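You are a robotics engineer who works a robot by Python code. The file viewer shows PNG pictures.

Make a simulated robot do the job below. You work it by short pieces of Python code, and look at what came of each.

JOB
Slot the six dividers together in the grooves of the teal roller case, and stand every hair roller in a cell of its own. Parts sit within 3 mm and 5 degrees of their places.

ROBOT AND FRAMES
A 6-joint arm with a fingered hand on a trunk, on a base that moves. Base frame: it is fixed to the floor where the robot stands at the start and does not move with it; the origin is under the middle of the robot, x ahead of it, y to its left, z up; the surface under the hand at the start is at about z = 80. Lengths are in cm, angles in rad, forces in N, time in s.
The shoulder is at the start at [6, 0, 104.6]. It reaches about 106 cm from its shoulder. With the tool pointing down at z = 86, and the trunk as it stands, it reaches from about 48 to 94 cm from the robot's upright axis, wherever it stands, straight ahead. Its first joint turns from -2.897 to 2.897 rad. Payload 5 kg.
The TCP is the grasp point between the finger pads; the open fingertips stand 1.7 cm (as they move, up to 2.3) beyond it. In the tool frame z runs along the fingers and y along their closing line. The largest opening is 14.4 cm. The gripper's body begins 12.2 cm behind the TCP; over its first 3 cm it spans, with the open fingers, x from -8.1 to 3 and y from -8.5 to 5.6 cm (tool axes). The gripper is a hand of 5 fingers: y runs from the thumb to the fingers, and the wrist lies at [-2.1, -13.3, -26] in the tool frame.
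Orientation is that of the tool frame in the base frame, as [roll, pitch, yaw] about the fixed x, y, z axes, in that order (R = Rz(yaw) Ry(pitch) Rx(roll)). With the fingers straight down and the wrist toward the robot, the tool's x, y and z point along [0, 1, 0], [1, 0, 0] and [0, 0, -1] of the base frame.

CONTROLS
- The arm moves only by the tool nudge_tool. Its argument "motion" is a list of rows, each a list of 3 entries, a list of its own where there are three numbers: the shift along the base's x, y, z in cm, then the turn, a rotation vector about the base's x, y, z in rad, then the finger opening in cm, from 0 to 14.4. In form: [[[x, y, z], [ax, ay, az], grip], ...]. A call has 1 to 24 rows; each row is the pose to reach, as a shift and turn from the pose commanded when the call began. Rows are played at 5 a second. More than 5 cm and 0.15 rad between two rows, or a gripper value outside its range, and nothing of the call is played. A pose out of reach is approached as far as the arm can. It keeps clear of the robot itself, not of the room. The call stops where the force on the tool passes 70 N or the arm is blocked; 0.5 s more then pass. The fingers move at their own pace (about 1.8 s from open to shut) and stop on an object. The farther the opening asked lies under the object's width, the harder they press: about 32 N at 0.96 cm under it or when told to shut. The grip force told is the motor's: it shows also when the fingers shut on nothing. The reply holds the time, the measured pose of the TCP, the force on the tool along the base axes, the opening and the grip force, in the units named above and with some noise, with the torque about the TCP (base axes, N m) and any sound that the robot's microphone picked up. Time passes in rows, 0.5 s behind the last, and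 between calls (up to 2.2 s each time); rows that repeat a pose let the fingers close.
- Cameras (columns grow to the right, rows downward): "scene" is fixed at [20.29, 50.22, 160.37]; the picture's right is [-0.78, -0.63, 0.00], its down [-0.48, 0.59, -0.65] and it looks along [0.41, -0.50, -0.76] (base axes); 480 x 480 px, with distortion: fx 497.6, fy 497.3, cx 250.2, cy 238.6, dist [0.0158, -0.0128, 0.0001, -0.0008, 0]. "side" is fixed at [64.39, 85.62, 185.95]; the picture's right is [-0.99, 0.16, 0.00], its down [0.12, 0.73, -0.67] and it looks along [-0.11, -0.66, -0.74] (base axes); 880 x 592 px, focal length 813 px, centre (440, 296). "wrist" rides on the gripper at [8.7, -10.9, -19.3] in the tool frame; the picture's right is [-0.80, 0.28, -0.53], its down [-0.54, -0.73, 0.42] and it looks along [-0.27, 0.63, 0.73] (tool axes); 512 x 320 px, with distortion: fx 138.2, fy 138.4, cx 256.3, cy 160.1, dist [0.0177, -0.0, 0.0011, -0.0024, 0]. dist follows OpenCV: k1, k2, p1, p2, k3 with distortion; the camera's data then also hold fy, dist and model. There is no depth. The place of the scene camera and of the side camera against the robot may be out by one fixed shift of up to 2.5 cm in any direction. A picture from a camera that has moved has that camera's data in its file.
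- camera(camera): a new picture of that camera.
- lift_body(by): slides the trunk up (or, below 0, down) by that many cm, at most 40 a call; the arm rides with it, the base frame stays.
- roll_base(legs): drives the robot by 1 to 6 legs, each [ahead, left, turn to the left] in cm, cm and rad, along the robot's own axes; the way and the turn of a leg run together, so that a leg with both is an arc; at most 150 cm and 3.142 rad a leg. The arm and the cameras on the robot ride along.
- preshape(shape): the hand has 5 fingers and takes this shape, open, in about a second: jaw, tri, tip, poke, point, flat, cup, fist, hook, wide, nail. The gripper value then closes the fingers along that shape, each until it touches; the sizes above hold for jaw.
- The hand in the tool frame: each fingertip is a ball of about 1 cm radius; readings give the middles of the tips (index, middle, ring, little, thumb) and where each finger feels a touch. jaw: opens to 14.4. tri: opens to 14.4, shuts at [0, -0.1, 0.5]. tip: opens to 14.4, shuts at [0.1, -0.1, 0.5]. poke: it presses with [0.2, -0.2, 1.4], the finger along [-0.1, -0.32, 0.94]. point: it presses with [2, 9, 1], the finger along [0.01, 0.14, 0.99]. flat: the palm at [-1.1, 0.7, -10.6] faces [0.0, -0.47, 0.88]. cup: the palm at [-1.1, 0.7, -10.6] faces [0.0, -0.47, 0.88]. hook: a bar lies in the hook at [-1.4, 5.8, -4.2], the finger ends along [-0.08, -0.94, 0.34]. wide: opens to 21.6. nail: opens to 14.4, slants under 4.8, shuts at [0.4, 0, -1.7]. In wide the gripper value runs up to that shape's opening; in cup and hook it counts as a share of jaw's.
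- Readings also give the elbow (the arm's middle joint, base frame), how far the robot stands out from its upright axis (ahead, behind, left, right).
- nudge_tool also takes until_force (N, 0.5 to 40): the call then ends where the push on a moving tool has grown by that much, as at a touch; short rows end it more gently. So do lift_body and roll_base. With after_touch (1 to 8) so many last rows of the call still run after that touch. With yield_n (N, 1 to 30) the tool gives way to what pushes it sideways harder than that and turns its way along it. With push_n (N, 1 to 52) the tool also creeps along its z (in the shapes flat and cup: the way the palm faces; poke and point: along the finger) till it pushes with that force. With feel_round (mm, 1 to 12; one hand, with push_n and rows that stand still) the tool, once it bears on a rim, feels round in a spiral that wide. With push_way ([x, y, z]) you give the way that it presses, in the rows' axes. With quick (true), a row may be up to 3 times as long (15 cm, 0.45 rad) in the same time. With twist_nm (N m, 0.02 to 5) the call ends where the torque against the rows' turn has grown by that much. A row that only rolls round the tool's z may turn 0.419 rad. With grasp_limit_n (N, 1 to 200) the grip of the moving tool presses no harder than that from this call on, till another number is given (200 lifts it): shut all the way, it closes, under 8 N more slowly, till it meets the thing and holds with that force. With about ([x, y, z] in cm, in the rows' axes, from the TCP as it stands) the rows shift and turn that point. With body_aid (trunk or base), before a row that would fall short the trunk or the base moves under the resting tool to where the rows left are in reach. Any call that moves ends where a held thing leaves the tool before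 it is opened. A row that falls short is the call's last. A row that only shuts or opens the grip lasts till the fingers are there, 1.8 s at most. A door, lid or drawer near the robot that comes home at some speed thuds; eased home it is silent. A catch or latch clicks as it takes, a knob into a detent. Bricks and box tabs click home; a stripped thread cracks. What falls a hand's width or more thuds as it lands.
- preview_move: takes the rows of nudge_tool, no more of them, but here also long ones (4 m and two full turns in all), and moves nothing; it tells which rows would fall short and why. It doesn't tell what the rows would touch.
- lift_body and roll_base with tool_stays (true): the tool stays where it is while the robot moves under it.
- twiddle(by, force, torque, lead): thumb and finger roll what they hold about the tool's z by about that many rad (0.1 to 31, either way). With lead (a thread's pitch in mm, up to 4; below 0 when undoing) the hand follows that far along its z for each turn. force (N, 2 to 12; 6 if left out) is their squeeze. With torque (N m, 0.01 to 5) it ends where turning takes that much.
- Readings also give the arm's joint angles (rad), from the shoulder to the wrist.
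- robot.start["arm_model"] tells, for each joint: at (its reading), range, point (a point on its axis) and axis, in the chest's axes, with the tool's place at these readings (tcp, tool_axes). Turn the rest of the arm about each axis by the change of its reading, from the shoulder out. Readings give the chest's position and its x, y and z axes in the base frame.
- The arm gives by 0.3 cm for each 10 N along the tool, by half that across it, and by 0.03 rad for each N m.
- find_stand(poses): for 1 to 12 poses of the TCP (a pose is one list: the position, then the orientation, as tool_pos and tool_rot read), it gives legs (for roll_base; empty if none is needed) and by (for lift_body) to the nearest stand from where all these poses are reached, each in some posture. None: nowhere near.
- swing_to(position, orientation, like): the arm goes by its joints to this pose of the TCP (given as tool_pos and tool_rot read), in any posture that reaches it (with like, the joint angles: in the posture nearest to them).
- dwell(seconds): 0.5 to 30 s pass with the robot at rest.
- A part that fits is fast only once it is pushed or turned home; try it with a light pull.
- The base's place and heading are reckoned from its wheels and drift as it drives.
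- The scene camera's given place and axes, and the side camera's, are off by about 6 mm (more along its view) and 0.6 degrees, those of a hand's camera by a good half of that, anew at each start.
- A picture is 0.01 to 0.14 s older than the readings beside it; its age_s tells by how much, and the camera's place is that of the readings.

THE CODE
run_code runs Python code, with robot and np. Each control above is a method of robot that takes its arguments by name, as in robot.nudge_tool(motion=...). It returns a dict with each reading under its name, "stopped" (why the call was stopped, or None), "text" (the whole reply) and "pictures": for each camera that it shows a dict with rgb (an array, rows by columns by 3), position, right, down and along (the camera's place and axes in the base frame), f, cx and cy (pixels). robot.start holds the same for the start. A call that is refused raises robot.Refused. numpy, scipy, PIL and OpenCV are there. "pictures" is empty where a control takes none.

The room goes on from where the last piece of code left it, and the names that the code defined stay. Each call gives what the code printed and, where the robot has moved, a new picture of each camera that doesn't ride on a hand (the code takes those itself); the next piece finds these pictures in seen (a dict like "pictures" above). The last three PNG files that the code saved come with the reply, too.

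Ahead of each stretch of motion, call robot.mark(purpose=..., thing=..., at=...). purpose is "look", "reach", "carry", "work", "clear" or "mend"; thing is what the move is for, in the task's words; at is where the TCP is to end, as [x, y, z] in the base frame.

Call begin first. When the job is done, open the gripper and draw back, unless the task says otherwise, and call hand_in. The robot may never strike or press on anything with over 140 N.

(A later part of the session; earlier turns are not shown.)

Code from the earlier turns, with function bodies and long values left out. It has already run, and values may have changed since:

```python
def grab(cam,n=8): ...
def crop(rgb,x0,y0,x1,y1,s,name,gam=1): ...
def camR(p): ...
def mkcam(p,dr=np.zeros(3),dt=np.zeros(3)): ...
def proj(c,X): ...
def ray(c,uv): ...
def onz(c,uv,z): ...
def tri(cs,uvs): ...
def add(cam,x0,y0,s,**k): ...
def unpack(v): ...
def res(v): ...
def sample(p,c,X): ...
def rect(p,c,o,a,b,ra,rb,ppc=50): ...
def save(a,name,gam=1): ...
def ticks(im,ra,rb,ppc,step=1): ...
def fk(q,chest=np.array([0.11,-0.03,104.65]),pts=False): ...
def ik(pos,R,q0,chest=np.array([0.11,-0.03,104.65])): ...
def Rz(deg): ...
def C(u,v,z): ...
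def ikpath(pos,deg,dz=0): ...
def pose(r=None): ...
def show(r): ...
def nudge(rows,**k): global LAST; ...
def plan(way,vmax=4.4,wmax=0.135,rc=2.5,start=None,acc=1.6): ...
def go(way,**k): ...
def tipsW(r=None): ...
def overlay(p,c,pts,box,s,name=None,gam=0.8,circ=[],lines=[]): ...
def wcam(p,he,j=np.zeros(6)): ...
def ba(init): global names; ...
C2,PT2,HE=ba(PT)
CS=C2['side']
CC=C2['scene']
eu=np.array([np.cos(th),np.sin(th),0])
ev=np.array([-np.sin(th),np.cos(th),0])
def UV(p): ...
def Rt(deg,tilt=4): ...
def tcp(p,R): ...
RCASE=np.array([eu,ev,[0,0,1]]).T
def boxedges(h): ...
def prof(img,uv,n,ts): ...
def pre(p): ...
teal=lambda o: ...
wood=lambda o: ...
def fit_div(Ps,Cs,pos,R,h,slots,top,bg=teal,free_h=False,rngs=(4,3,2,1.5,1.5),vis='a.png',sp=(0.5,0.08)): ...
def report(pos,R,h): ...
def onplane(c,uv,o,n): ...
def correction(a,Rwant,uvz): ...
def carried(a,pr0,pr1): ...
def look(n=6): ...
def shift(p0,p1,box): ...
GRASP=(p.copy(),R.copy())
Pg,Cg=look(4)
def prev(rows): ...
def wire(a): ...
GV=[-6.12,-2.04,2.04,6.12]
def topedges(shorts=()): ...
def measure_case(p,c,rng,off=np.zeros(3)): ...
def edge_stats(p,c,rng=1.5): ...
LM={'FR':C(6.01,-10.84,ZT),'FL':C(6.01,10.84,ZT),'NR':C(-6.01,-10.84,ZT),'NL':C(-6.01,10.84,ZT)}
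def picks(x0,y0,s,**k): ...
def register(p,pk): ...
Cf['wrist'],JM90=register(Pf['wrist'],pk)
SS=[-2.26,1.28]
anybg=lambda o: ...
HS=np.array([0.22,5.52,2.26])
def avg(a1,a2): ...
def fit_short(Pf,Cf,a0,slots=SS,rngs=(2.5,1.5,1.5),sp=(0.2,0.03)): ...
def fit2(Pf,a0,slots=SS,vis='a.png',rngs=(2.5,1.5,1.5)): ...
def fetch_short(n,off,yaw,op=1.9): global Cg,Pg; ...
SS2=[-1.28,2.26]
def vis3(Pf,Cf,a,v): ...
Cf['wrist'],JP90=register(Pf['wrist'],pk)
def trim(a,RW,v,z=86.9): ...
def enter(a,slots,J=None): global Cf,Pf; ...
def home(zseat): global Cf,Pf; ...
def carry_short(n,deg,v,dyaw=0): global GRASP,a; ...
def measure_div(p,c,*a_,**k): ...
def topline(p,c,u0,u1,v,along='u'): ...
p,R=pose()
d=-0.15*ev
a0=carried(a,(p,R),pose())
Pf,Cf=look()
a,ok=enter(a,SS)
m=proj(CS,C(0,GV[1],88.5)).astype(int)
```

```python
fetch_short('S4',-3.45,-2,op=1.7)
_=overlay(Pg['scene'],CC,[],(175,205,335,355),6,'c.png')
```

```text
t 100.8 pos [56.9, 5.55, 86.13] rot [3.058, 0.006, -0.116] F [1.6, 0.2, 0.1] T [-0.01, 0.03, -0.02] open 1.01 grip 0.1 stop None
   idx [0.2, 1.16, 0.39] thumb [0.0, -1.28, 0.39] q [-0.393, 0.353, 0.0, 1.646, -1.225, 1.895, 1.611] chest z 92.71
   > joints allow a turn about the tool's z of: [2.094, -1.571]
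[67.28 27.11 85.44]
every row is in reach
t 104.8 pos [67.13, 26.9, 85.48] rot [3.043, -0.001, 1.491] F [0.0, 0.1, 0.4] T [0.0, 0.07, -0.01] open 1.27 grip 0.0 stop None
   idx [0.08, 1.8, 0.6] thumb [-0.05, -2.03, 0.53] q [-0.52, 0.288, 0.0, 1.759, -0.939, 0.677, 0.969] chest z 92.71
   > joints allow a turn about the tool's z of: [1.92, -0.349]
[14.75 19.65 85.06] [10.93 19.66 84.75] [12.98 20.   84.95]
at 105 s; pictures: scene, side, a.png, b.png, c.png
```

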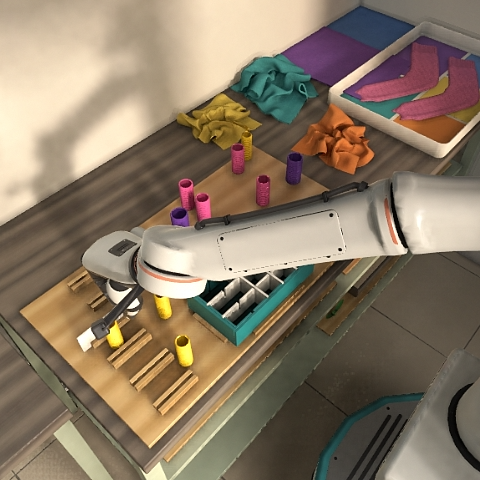

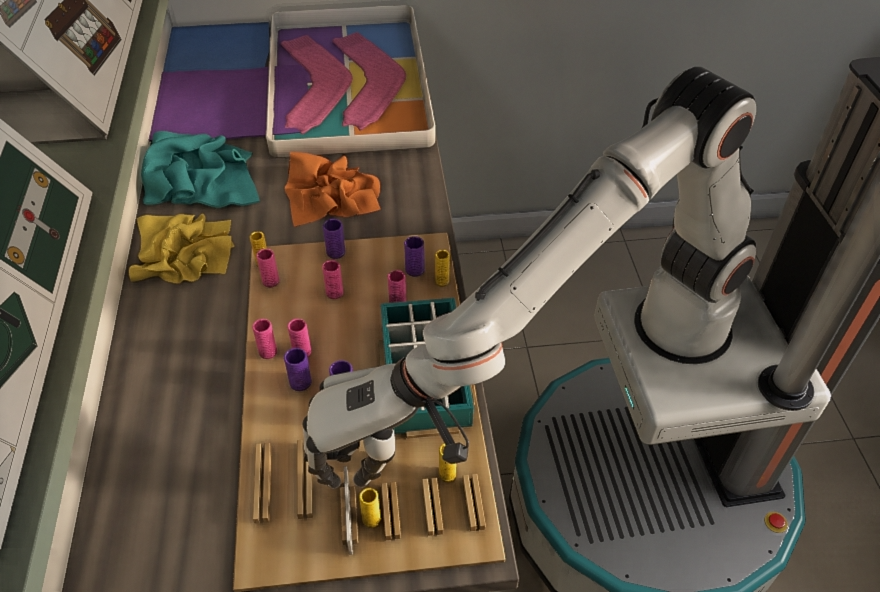

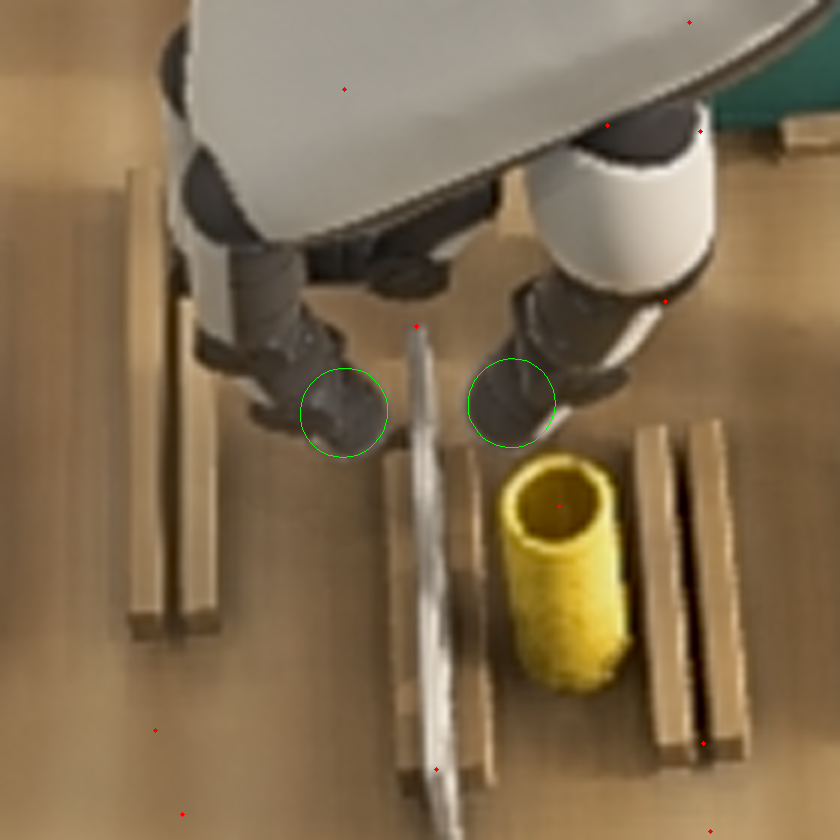

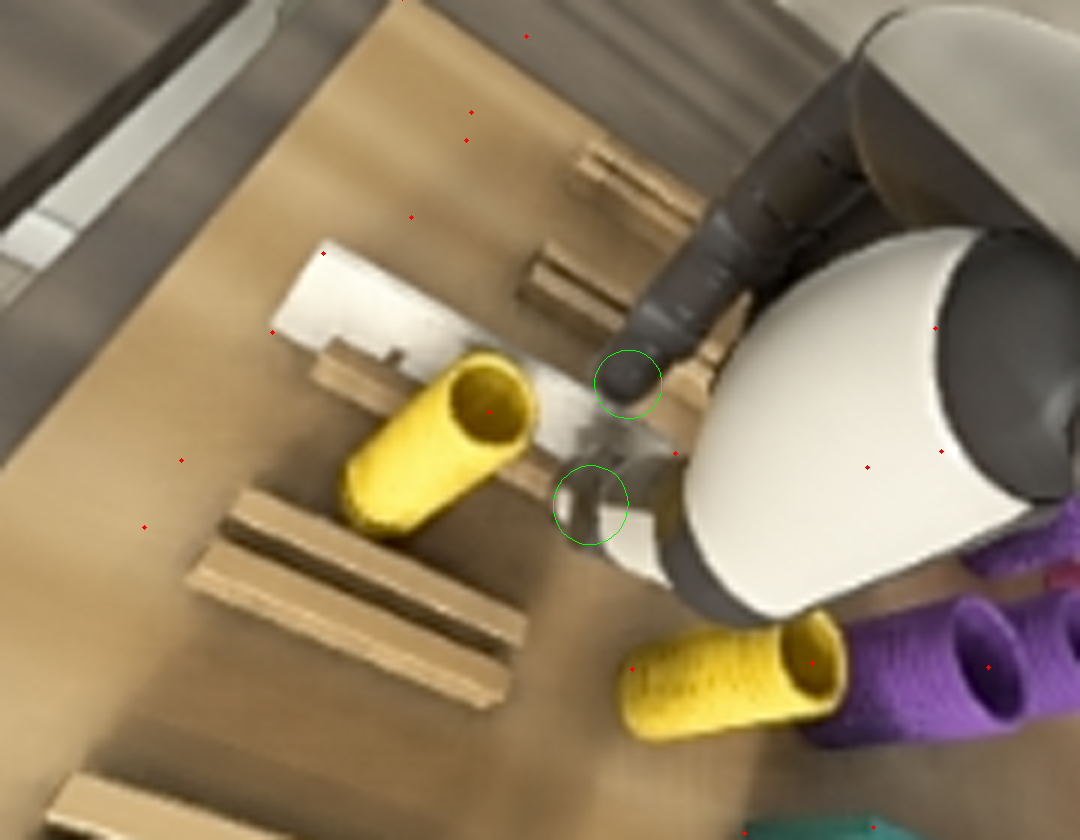

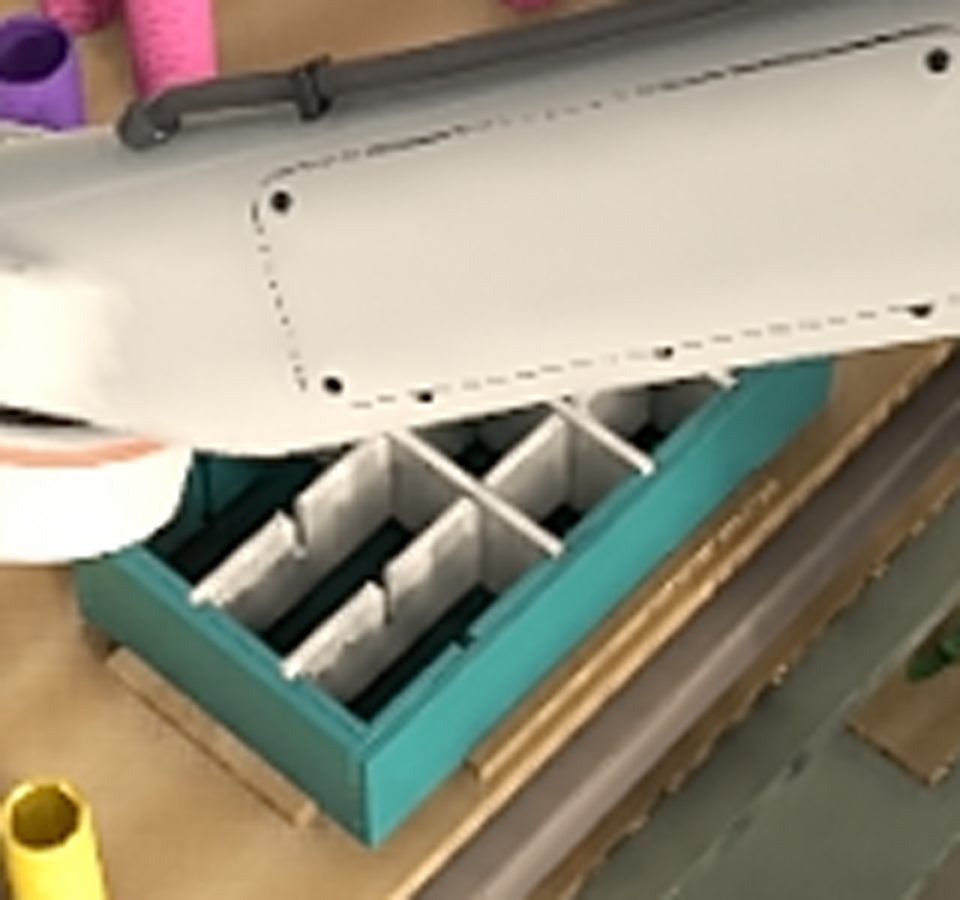

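```python
d=0.1*eu+0.45*ev
nudge([[d,[0,0,0],1.7],[d,[0,0,0],0]],grasp_limit_n=30)
carry_short('S4',90,GV[3],dyaw=3.5)
akin=a; KEEP={}
Pf,Cf=look(); Cf['wrist']=wcam(Pf['wrist'],HE,JP90)
a=fit_div(Pf,Cf,akin[0]+[0,0,0.2],akin[1],HS,SS2,False,bg=anybg,rngs=(3,2,1.5,1.5),sp=(0.25,0.04)); report(*a)
vis3(Pf,Cf,a,GV[3])
```

```text
t 105.9 pos [67.28, 27.44, 85.3] rot [3.043, -0.001, 1.491] F [-0.4, -0.2, 0.2] T [-0.06, -0.01, 0.0] open 0.0 grip 30.0 stop None
   idx [0.28, 0.75, 0.61] thumb [-0.04, -1.08, 0.36] q [-0.529, 0.298, 0.0, 1.747, -0.941, 0.684, 0.972] chest z 92.71
   > touch: [[0.23, 0.08, 0.5], -, -, -, [0.07, -0.32, 0.56]]
   > joints allow a turn about the tool's z of: [1.745, -0.349]
18
every row is in reach
t 109.9 pos [57.1, 13.65, 92.05] rot [3.042, -0.007, 3.0] F [-0.8, -0.6, -0.3] T [0.0, -0.04, 0.03] open 0.0 grip 30.1 stop None
   idx [0.19, 0.78, 0.62] thumb [-0.09, -0.99, 0.31] q [0.045, 0.202, 0.0, 1.703, 0.351, 1.501, -2.169] chest z 92.64
   > touch: [[0.11, 0.11, 0.42], -, -, -, [0.01, -0.24, 0.43]]
   > joints allow a turn about the tool's z of: [1.047, -0.698]
+ bottom [-5.39  5.96 87.95] top [-5.36  5.95 92.47]
- bottom [ 5.65  5.95 87.89] top [ 5.68  5.94 92.41]
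{'side': (88, 0.18), 'scene': (19, 0.34), 'wrist': (40, 0.28)} h [0.22, 5.52, 2.26] dil [-0.36 -0.32  0.16]
+ bottom [-5.24  6.06 87.78] top [-5.38  6.01 92.3 ]
- bottom [ 5.79  6.25 88.12] top [ 5.65  6.2  92.64]
at 110 s; pictures: scene, side, a.png, b.png, c.png
```

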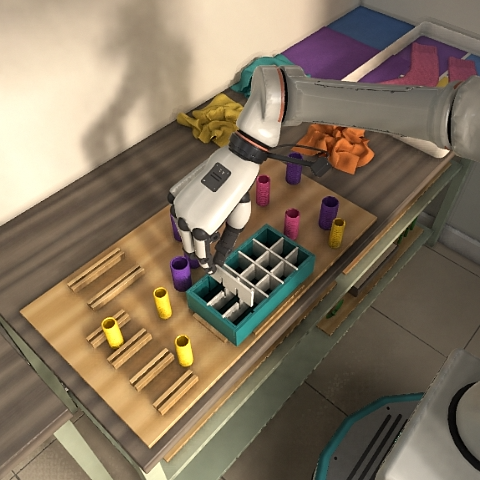

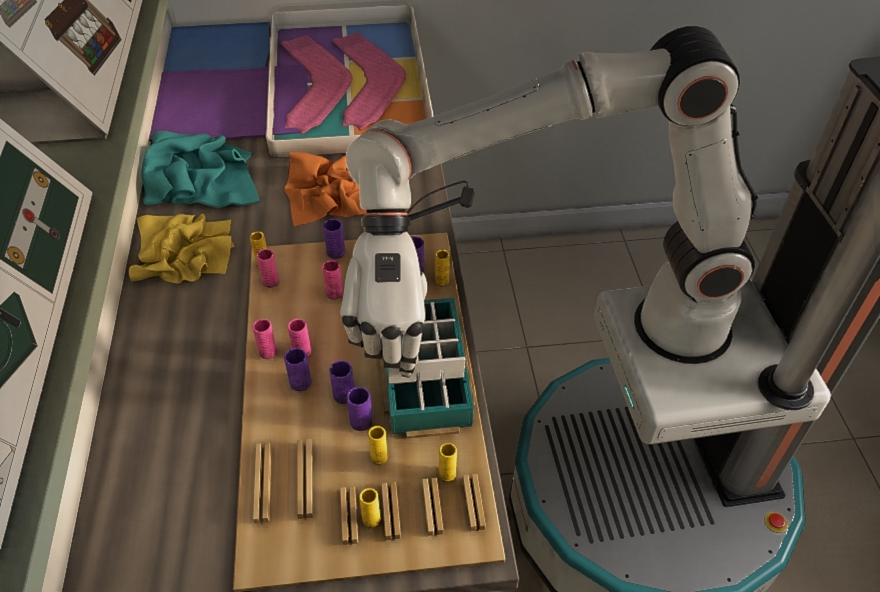

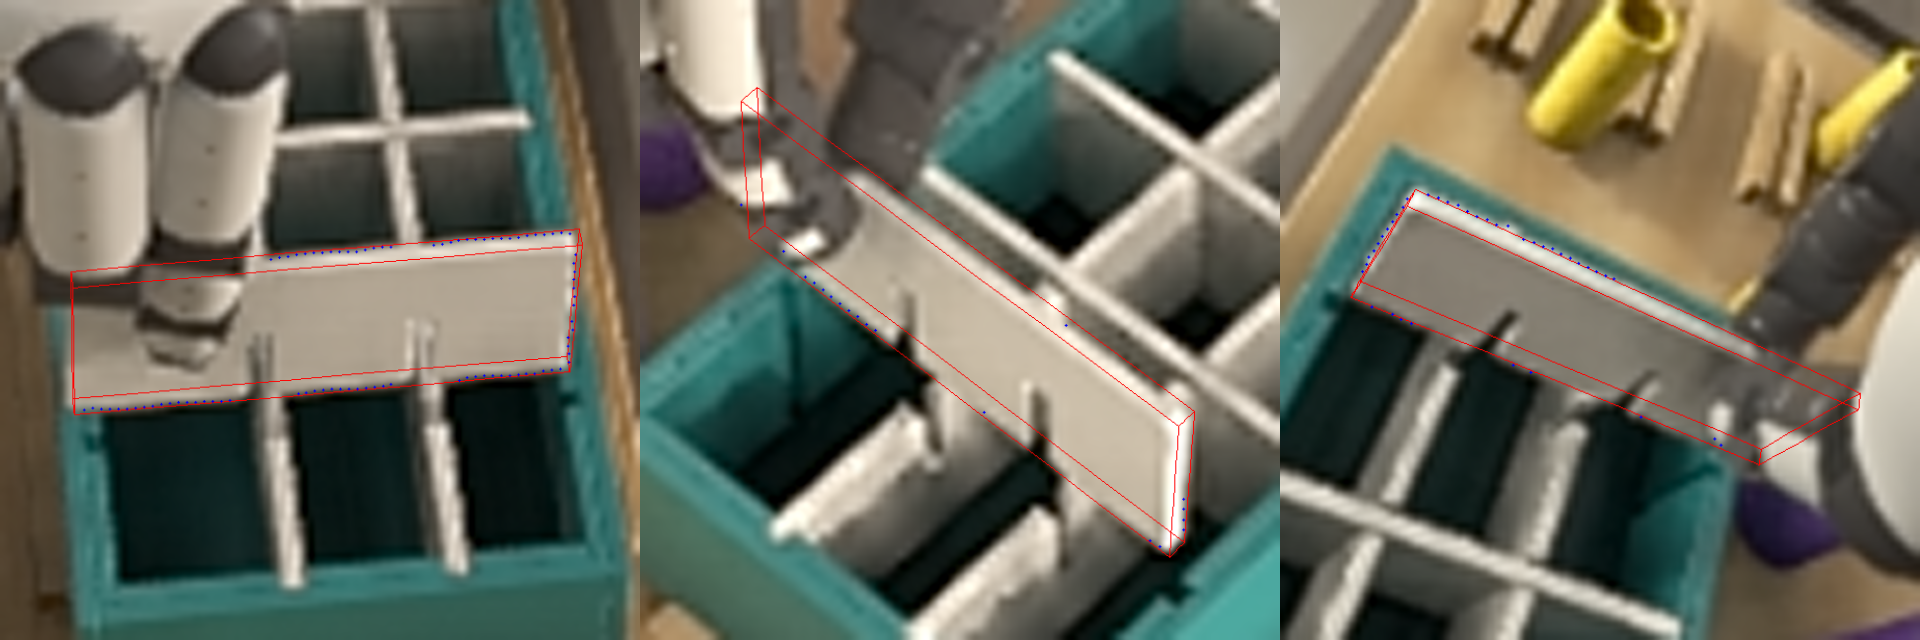

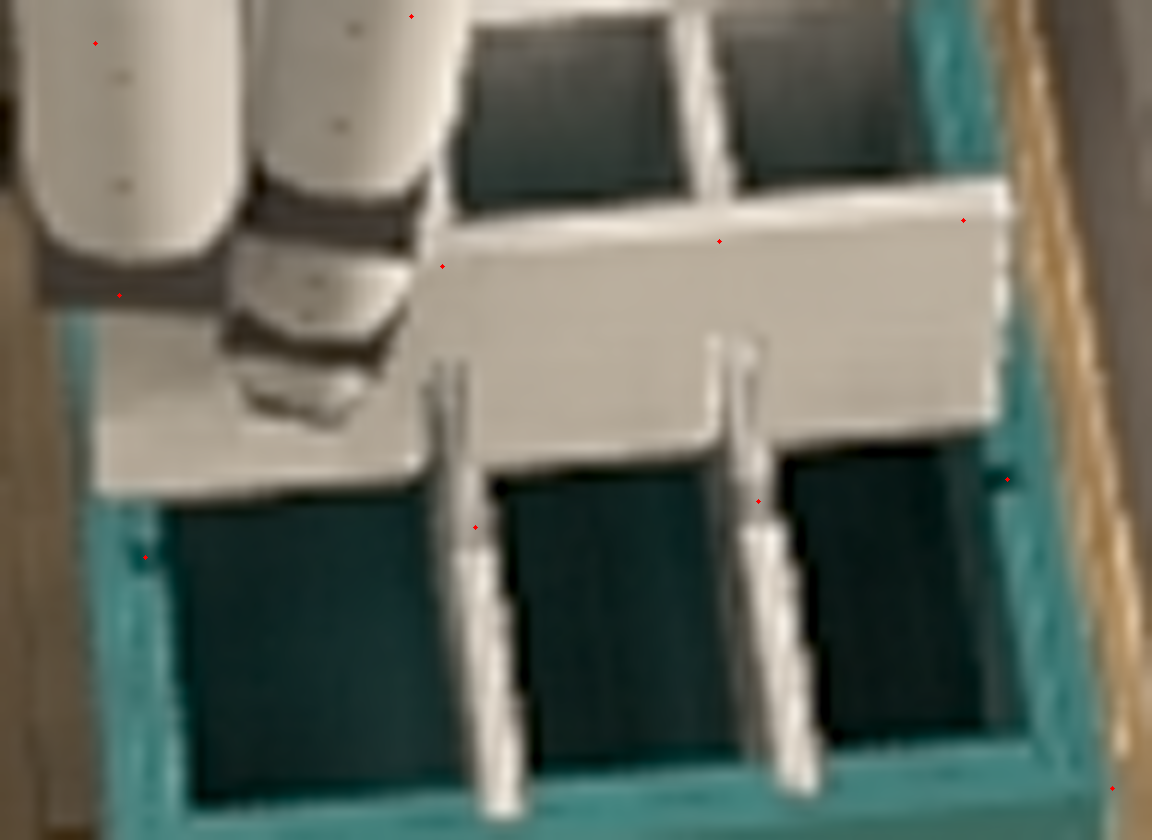

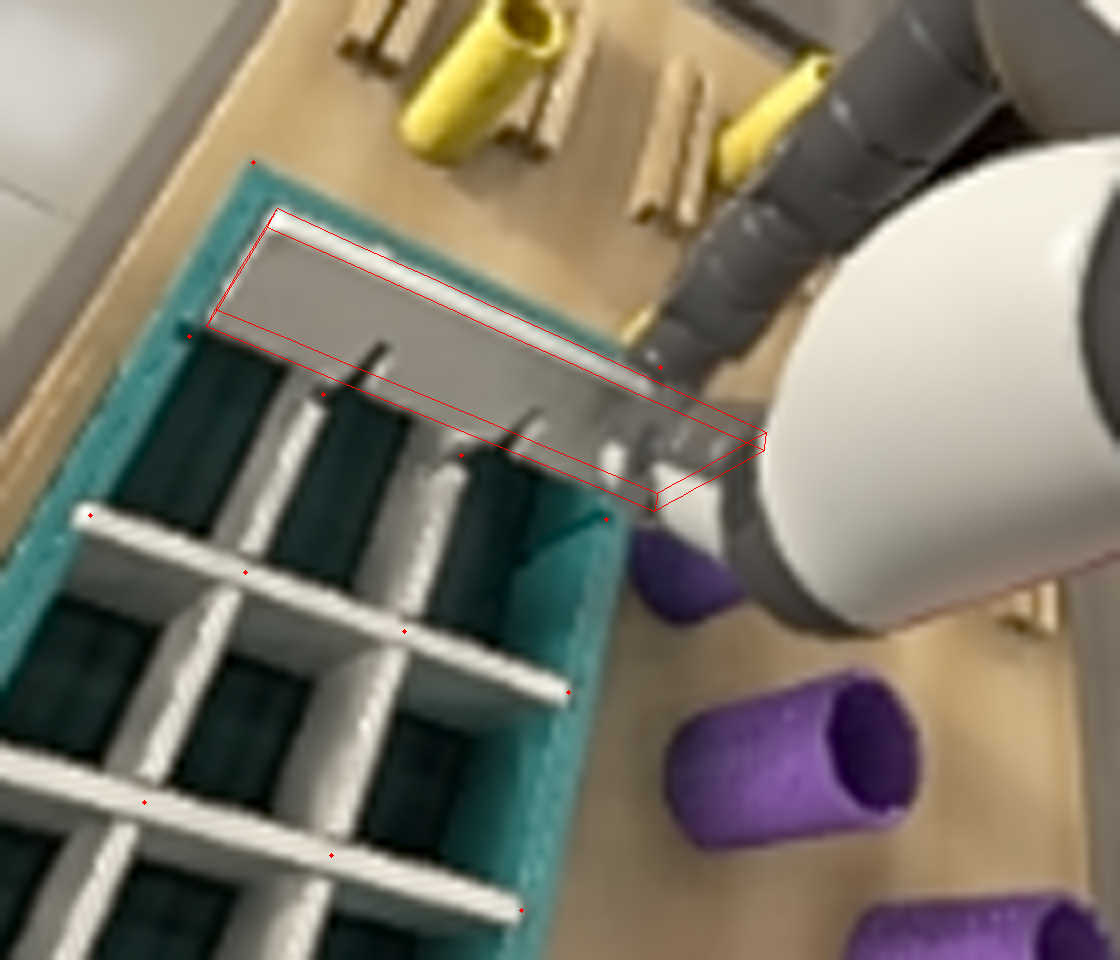

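```python
pk=picks(170,140,8,NL=(253,162),n4=(187,330),N4=(322,392),F4=(462,455),f4=(603,517),n3=(85,514),N3=(244,571),F3=(402,630),f3=(562,692),N2=(143,803),F2=(329,856),f2=(514,909))
Cf['wrist'],JP90=register(Pf['wrist'],pk)
a=fit_div(Pf,Cf,a[0]+0.15*eu,a[1],HS,SS2,False,bg=anybg,rngs=(3,2,1.5,1.5),sp=(0.25,0.04)); report(*a)
a_=fit_div(Pf,{'side':CS,'scene':CC},a[0],a[1],HS,SS2,False,bg=anybg,rngs=(2,1.5,1.5),sp=(0.25,0.04),vis=None); report(*a_)
```

```text
reg [-0.06 -0.2  -0.01] [-0.    0.07  0.03] rms 0.24
{'side': (87, 0.18), 'scene': (20, 0.33), 'wrist': (42, 0.27)} h [0.22, 5.52, 2.26] dil [-0.26 -0.24  0.06]
+ bottom [-5.22  6.04 87.78] top [-5.36  6.03 92.29]
- bottom [ 5.81  6.22 88.11] top [ 5.67  6.21 92.63]
{'side': (86, 0.15), 'scene': (20, 0.38)} h [0.22, 5.52, 2.26] dil [0.01 0.   0.  ]
+ bottom [-5.18  6.06 87.88] top [-5.23  6.16 92.39]
- bottom [ 5.86  6.09 88.01] top [ 5.81  6.19 92.52]
at 110 s; pictures: a.png
```

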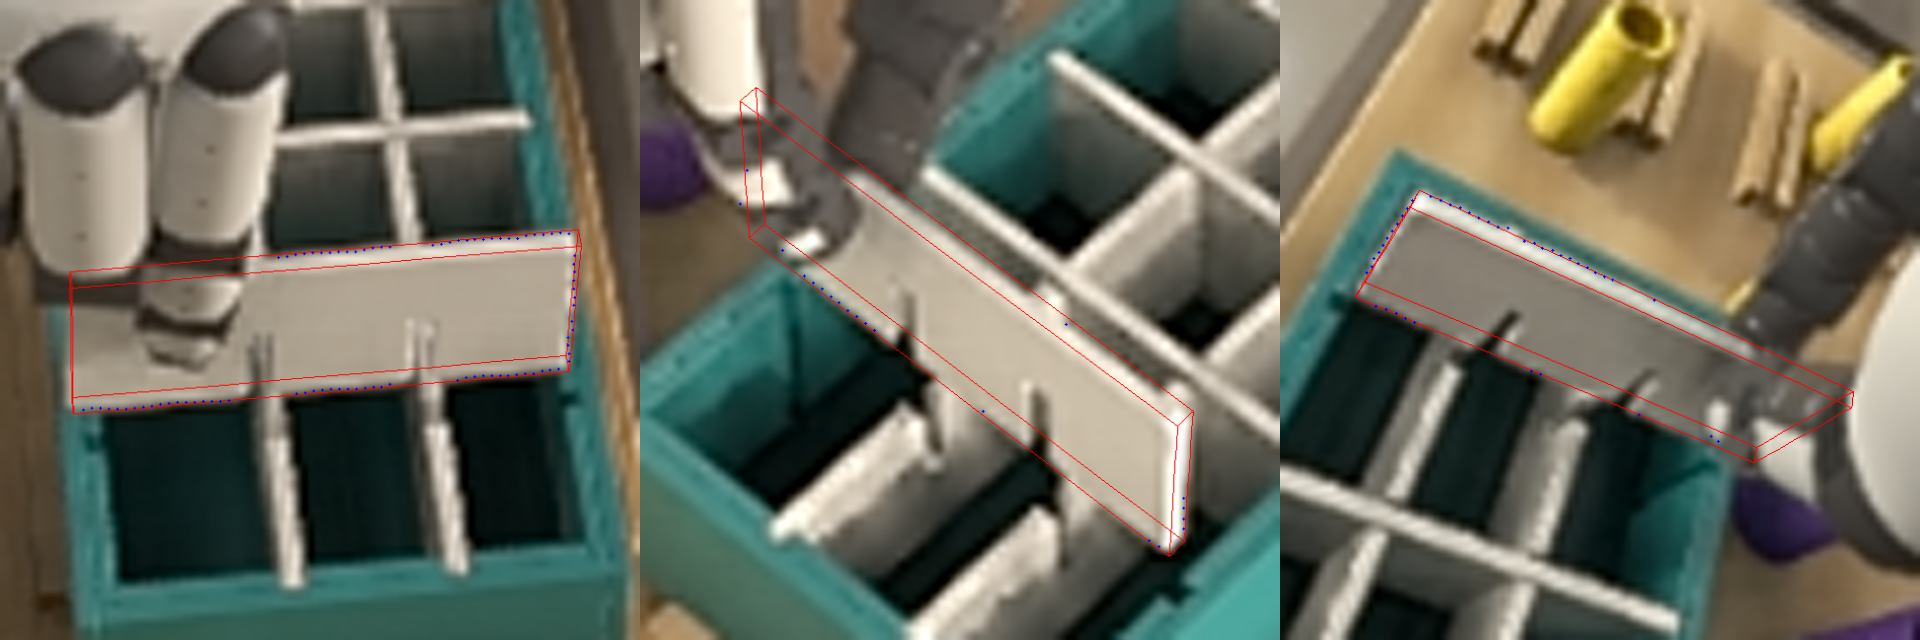

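```python
a=avg(a,a_)
a0=trim(a,Rz(90)@RCASE,GV[3],86.9)
Pf,Cf=look(); Cf['wrist']=wcam(Pf['wrist'],HE,JP90); a=fit_short(Pf,Cf,a0,SS2,sp=(0.15,0.015))
vis3(Pf,Cf,a,GV[3])
```

```text
[-0.24 -0.04 -1.11] [ 0.61  1.18 -0.56]
t 111.7 pos [56.9, 13.8, 91.01] rot [3.03, -0.019, 2.999] F [0.2, -0.7, -0.5] T [0.03, 0.01, 0.01] open 0.0 grip 30.3 stop None
   idx [0.19, 0.78, 0.62] thumb [-0.04, -0.99, 0.26] q [0.049, 0.215, 0.0, 1.723, 0.37, 1.492, -2.185] chest z 92.64
   > touch: [[0.07, 0.09, 0.55], -, -, -, [0.03, -0.27, 0.41]]
   > joints allow a turn about the tool's z of: [1.047, -0.698]
+ bottom [-5.45  6.25 86.88] top [-5.5   6.24 91.4 ]
- bottom [ 5.59  6.35 86.99] top [ 5.54  6.33 91.51]
{'side': (68, 0.23), 'scene': (31, 0.3)} h [0.22, 5.52, 2.26] dil [-0.01  0.04  0.  ]
+ bottom [-5.51  6.23 86.79] top [-5.56  6.35 91.31]
- bottom [ 5.53  6.29 86.9 ] top [ 5.48  6.42 91.42]
{'side': (68, 0.26), 'scene': (31, 0.3), 'wrist': (45, 0.24)} h [0.22, 5.52, 2.26] dil [-0.06  0.   -0.03]
+ bottom [-5.51  6.21 86.74] top [-5.57  6.31 91.26]
- bottom [ 5.53  6.29 86.88] top [ 5.47  6.38 91.4 ]
at 112 s; pictures: scene, side, a.png, b.png, c.png
```

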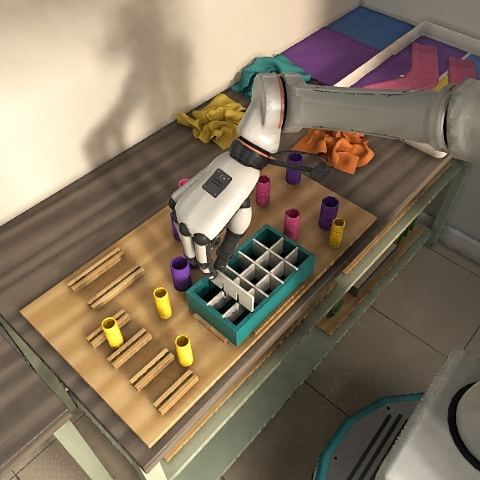

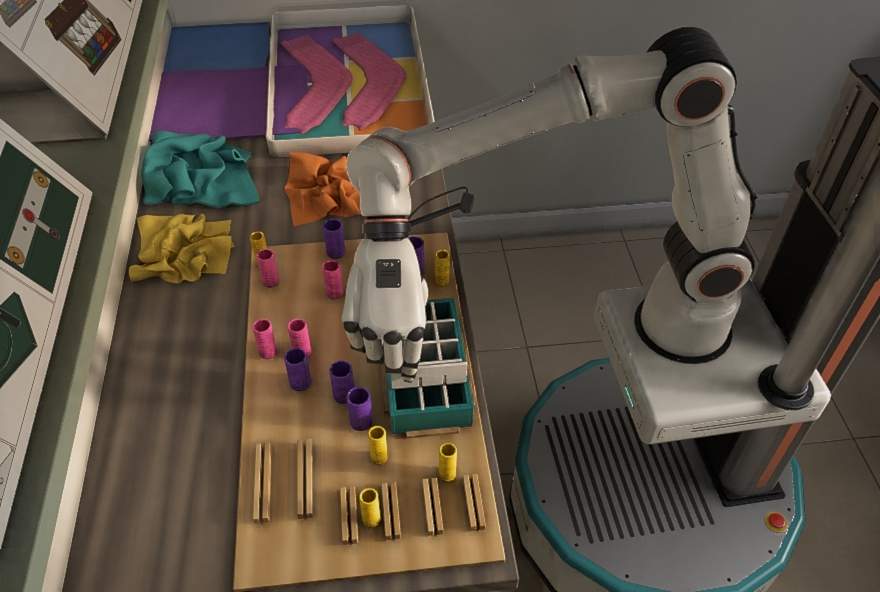

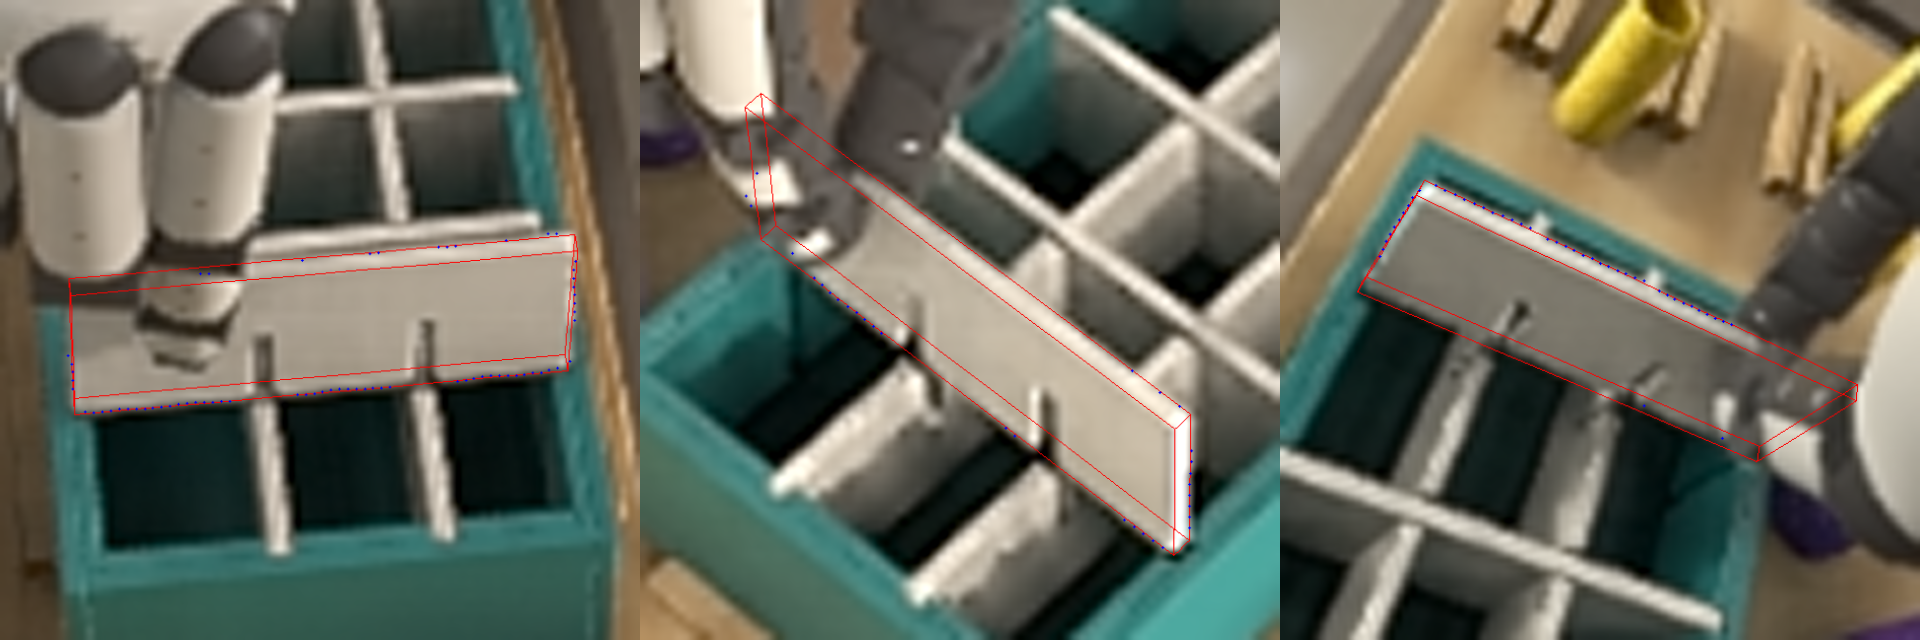

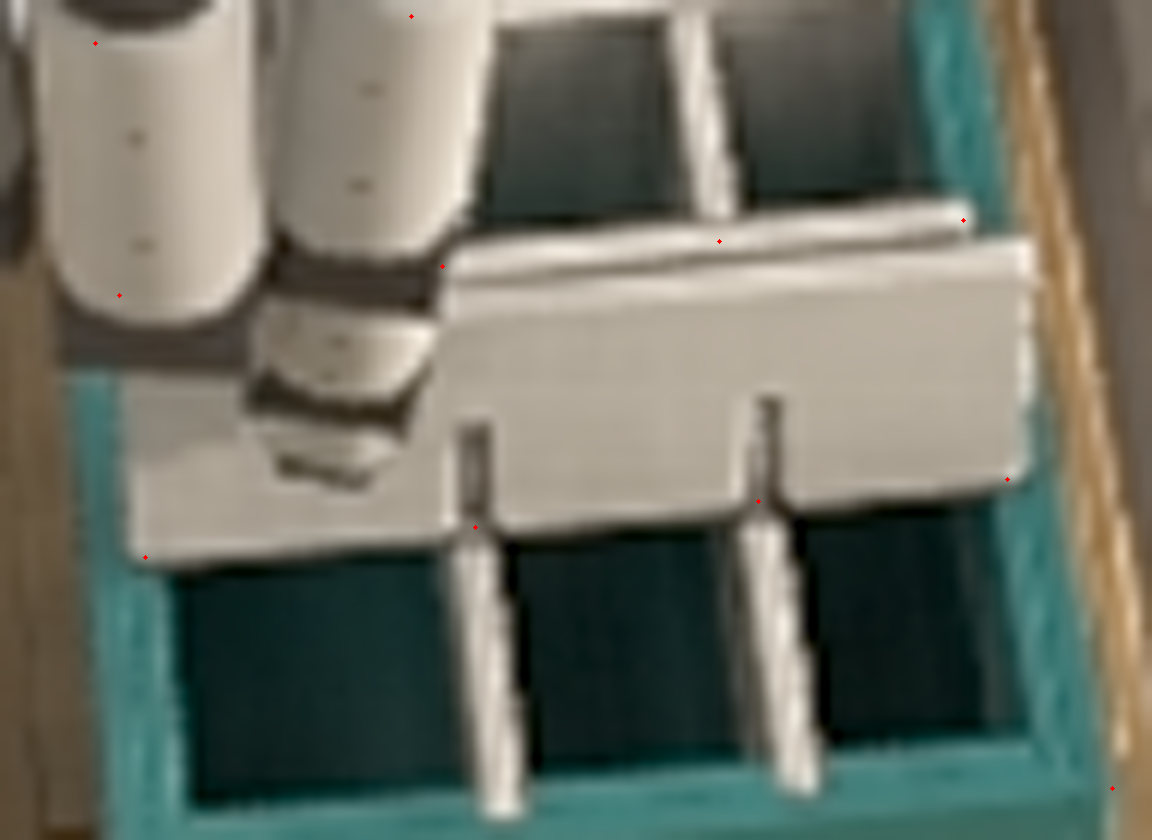

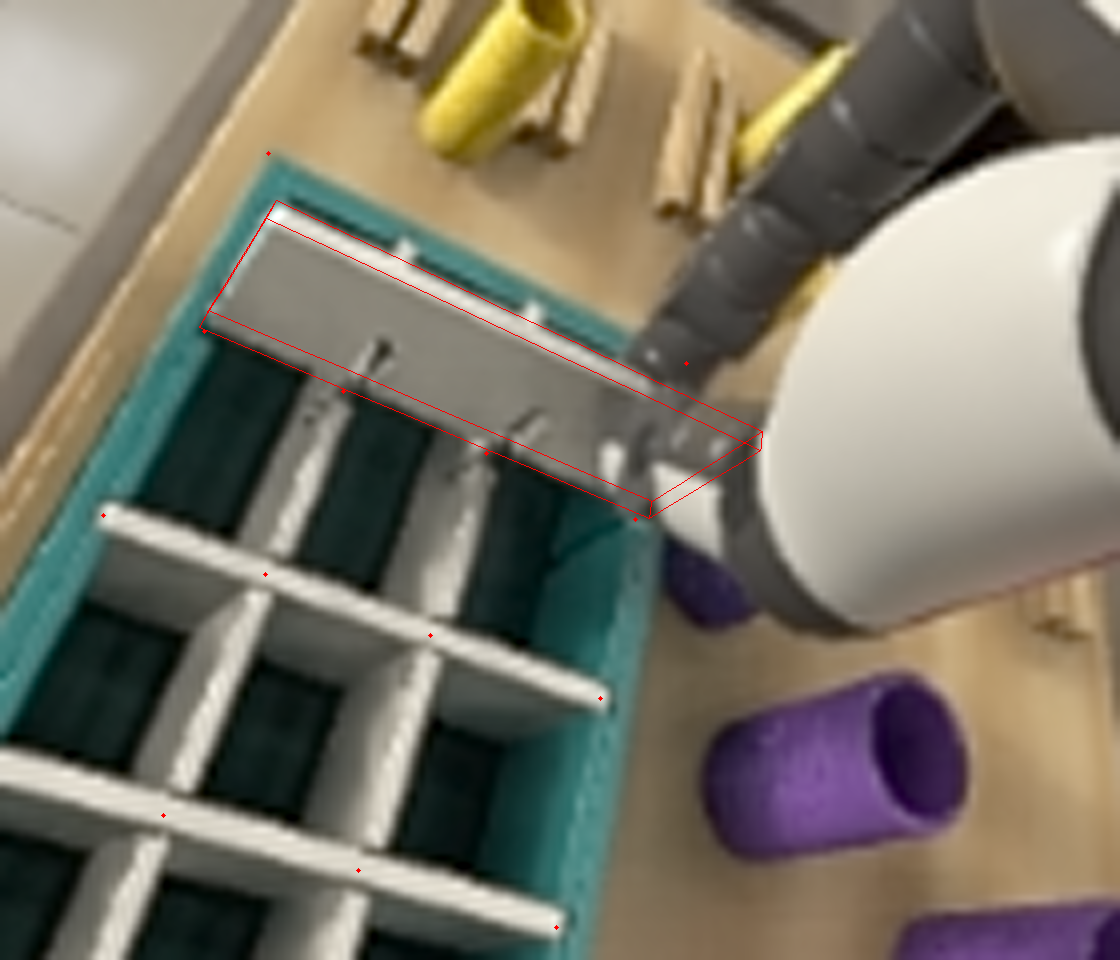

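```python
p,R=pose(); d=-0.10*ev
nudge([[d+[0,0,-z],[0,0,0],0] for z in (0.02,0.05,0.08,0.11,0.14)])
a0=carried(a,(p,R),pose()); report(*a0)
Pf,Cf=look(); Cf['wrist']=wcam(Pf['wrist'],HE,JP90); a=fit_short(Pf,Cf,a0,SS2,sp=(0.15,0.015))
b=UV(a[0]+a[1]@[0,0,-HS[2]]); print(b)
if abs(b[0])<0.07 and abs(b[1]-GV[3])<0.075:
    a,ok=enter(a,SS2); print(ok)
    if ok: home(GRASP[0][2]+0.7)
```

```text
t 112.8 pos [56.87, 13.79, 90.82] rot [3.03, -0.019, 2.999] F [0.7, 0.9, -0.3] T [-0.01, 0.02, 0.02] open 0.0 grip 30.1 stop None
   idx [0.19, 0.78, 0.62] thumb [-0.04, -0.99, 0.26] q [0.052, 0.218, 0.0, 1.723, 0.37, 1.492, -2.189] chest z 92.64
   > touch: [[0.09, 0.09, 0.48], -, -, -, [-0.04, -0.3, 0.36]]
   > joints allow a turn about the tool's z of: [1.047, -0.698]
+ bottom [-5.54  6.21 86.58] top [-5.59  6.32 91.1 ]
- bottom [ 5.5   6.28 86.7 ] top [ 5.45  6.39 91.22]
{'side': (66, 0.26), 'scene': (33, 0.3)} h [0.22, 5.52, 2.26] dil [0.01 0.04 0.  ]
+ bottom [-5.46  6.1  86.62] top [-5.51  6.24 91.13]
- bottom [ 5.58  6.17 86.75] top [ 5.53  6.31 91.26]
{'side': (69, 0.3), 'scene': (34, 0.37), 'wrist': (42, 0.26)} h [0.22, 5.52, 2.26] dil [-0.11 -0.04 -0.06]
+ bottom [-5.48  6.02 86.42] top [-5.55  6.07 90.94]
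- bottom [ 5.56  6.09 86.6 ] top [ 5.49  6.14 91.12]
[ 0.05  6.1  86.59]
t 114.9 pos [56.9, 13.74, 89.32] rot [3.03, -0.019, 2.999] F [0.6, -1.0, -0.2] T [-0.04, 0.0, 0.0] open 0.0 grip 29.8 stop None
   idx [0.18, 0.71, 0.6] thumb [-0.04, -0.99, 0.26] q [0.051, 0.227, 0.0, 1.745, 0.389, 1.464, -2.201] chest z 92.64
   > touch: [[0.16, 0.03, 0.43], -, -, -, [0.11, -0.29, 0.35]]
   > joints allow a turn about the tool's z of: [1.047, -0.698]
+ bottom [-5.44  6.01 85.02] top [-5.5   6.1  89.54]
- bottom [ 5.6   6.08 85.17] top [ 5.54  6.18 89.69]
{'side': (26, 0.28), 'scene': (35, 0.23)} h [0.22, 5.52, 2.26] dil [ 0.1  -0.03  0.  ]
+ bottom [-5.54  6.11 85.34] top [-5.6   6.22 89.86]
- bottom [ 5.5   6.15 85.5 ] top [ 5.44  6.26 90.02]
True
t 117.9 pos [56.97, 13.59, 86.09] rot [3.03, -0.019, 2.999] F [1.0, 0.5, 1.4] T [0.04, 0.0, 0.02] open 0.0 grip 29.3 stop stopped in row 12: the force on the tool changed by as much as was asked; the commanded pose now lies on the row's line, as far along as the tool got
   idx [0.22, 0.78, 0.57] thumb [-0.04, -0.99, 0.26] q [0.052, 0.26, 0.0, 1.785, 0.431, 1.401, -2.238] chest z 92.64
   > touch: [[0.15, 0.12, 0.49], -, -, -, [0.11, -0.31, 0.42]]
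   > joints allow a turn about the tool's z of: [1.047, -0.698]
   > stopped in row 12: the force on the tool changed by as much as was asked; the commanded pose now lies on the row's line, as far along as the tool got
at 118 s; pictures: scene, side, a.png, b.png, c.png
```

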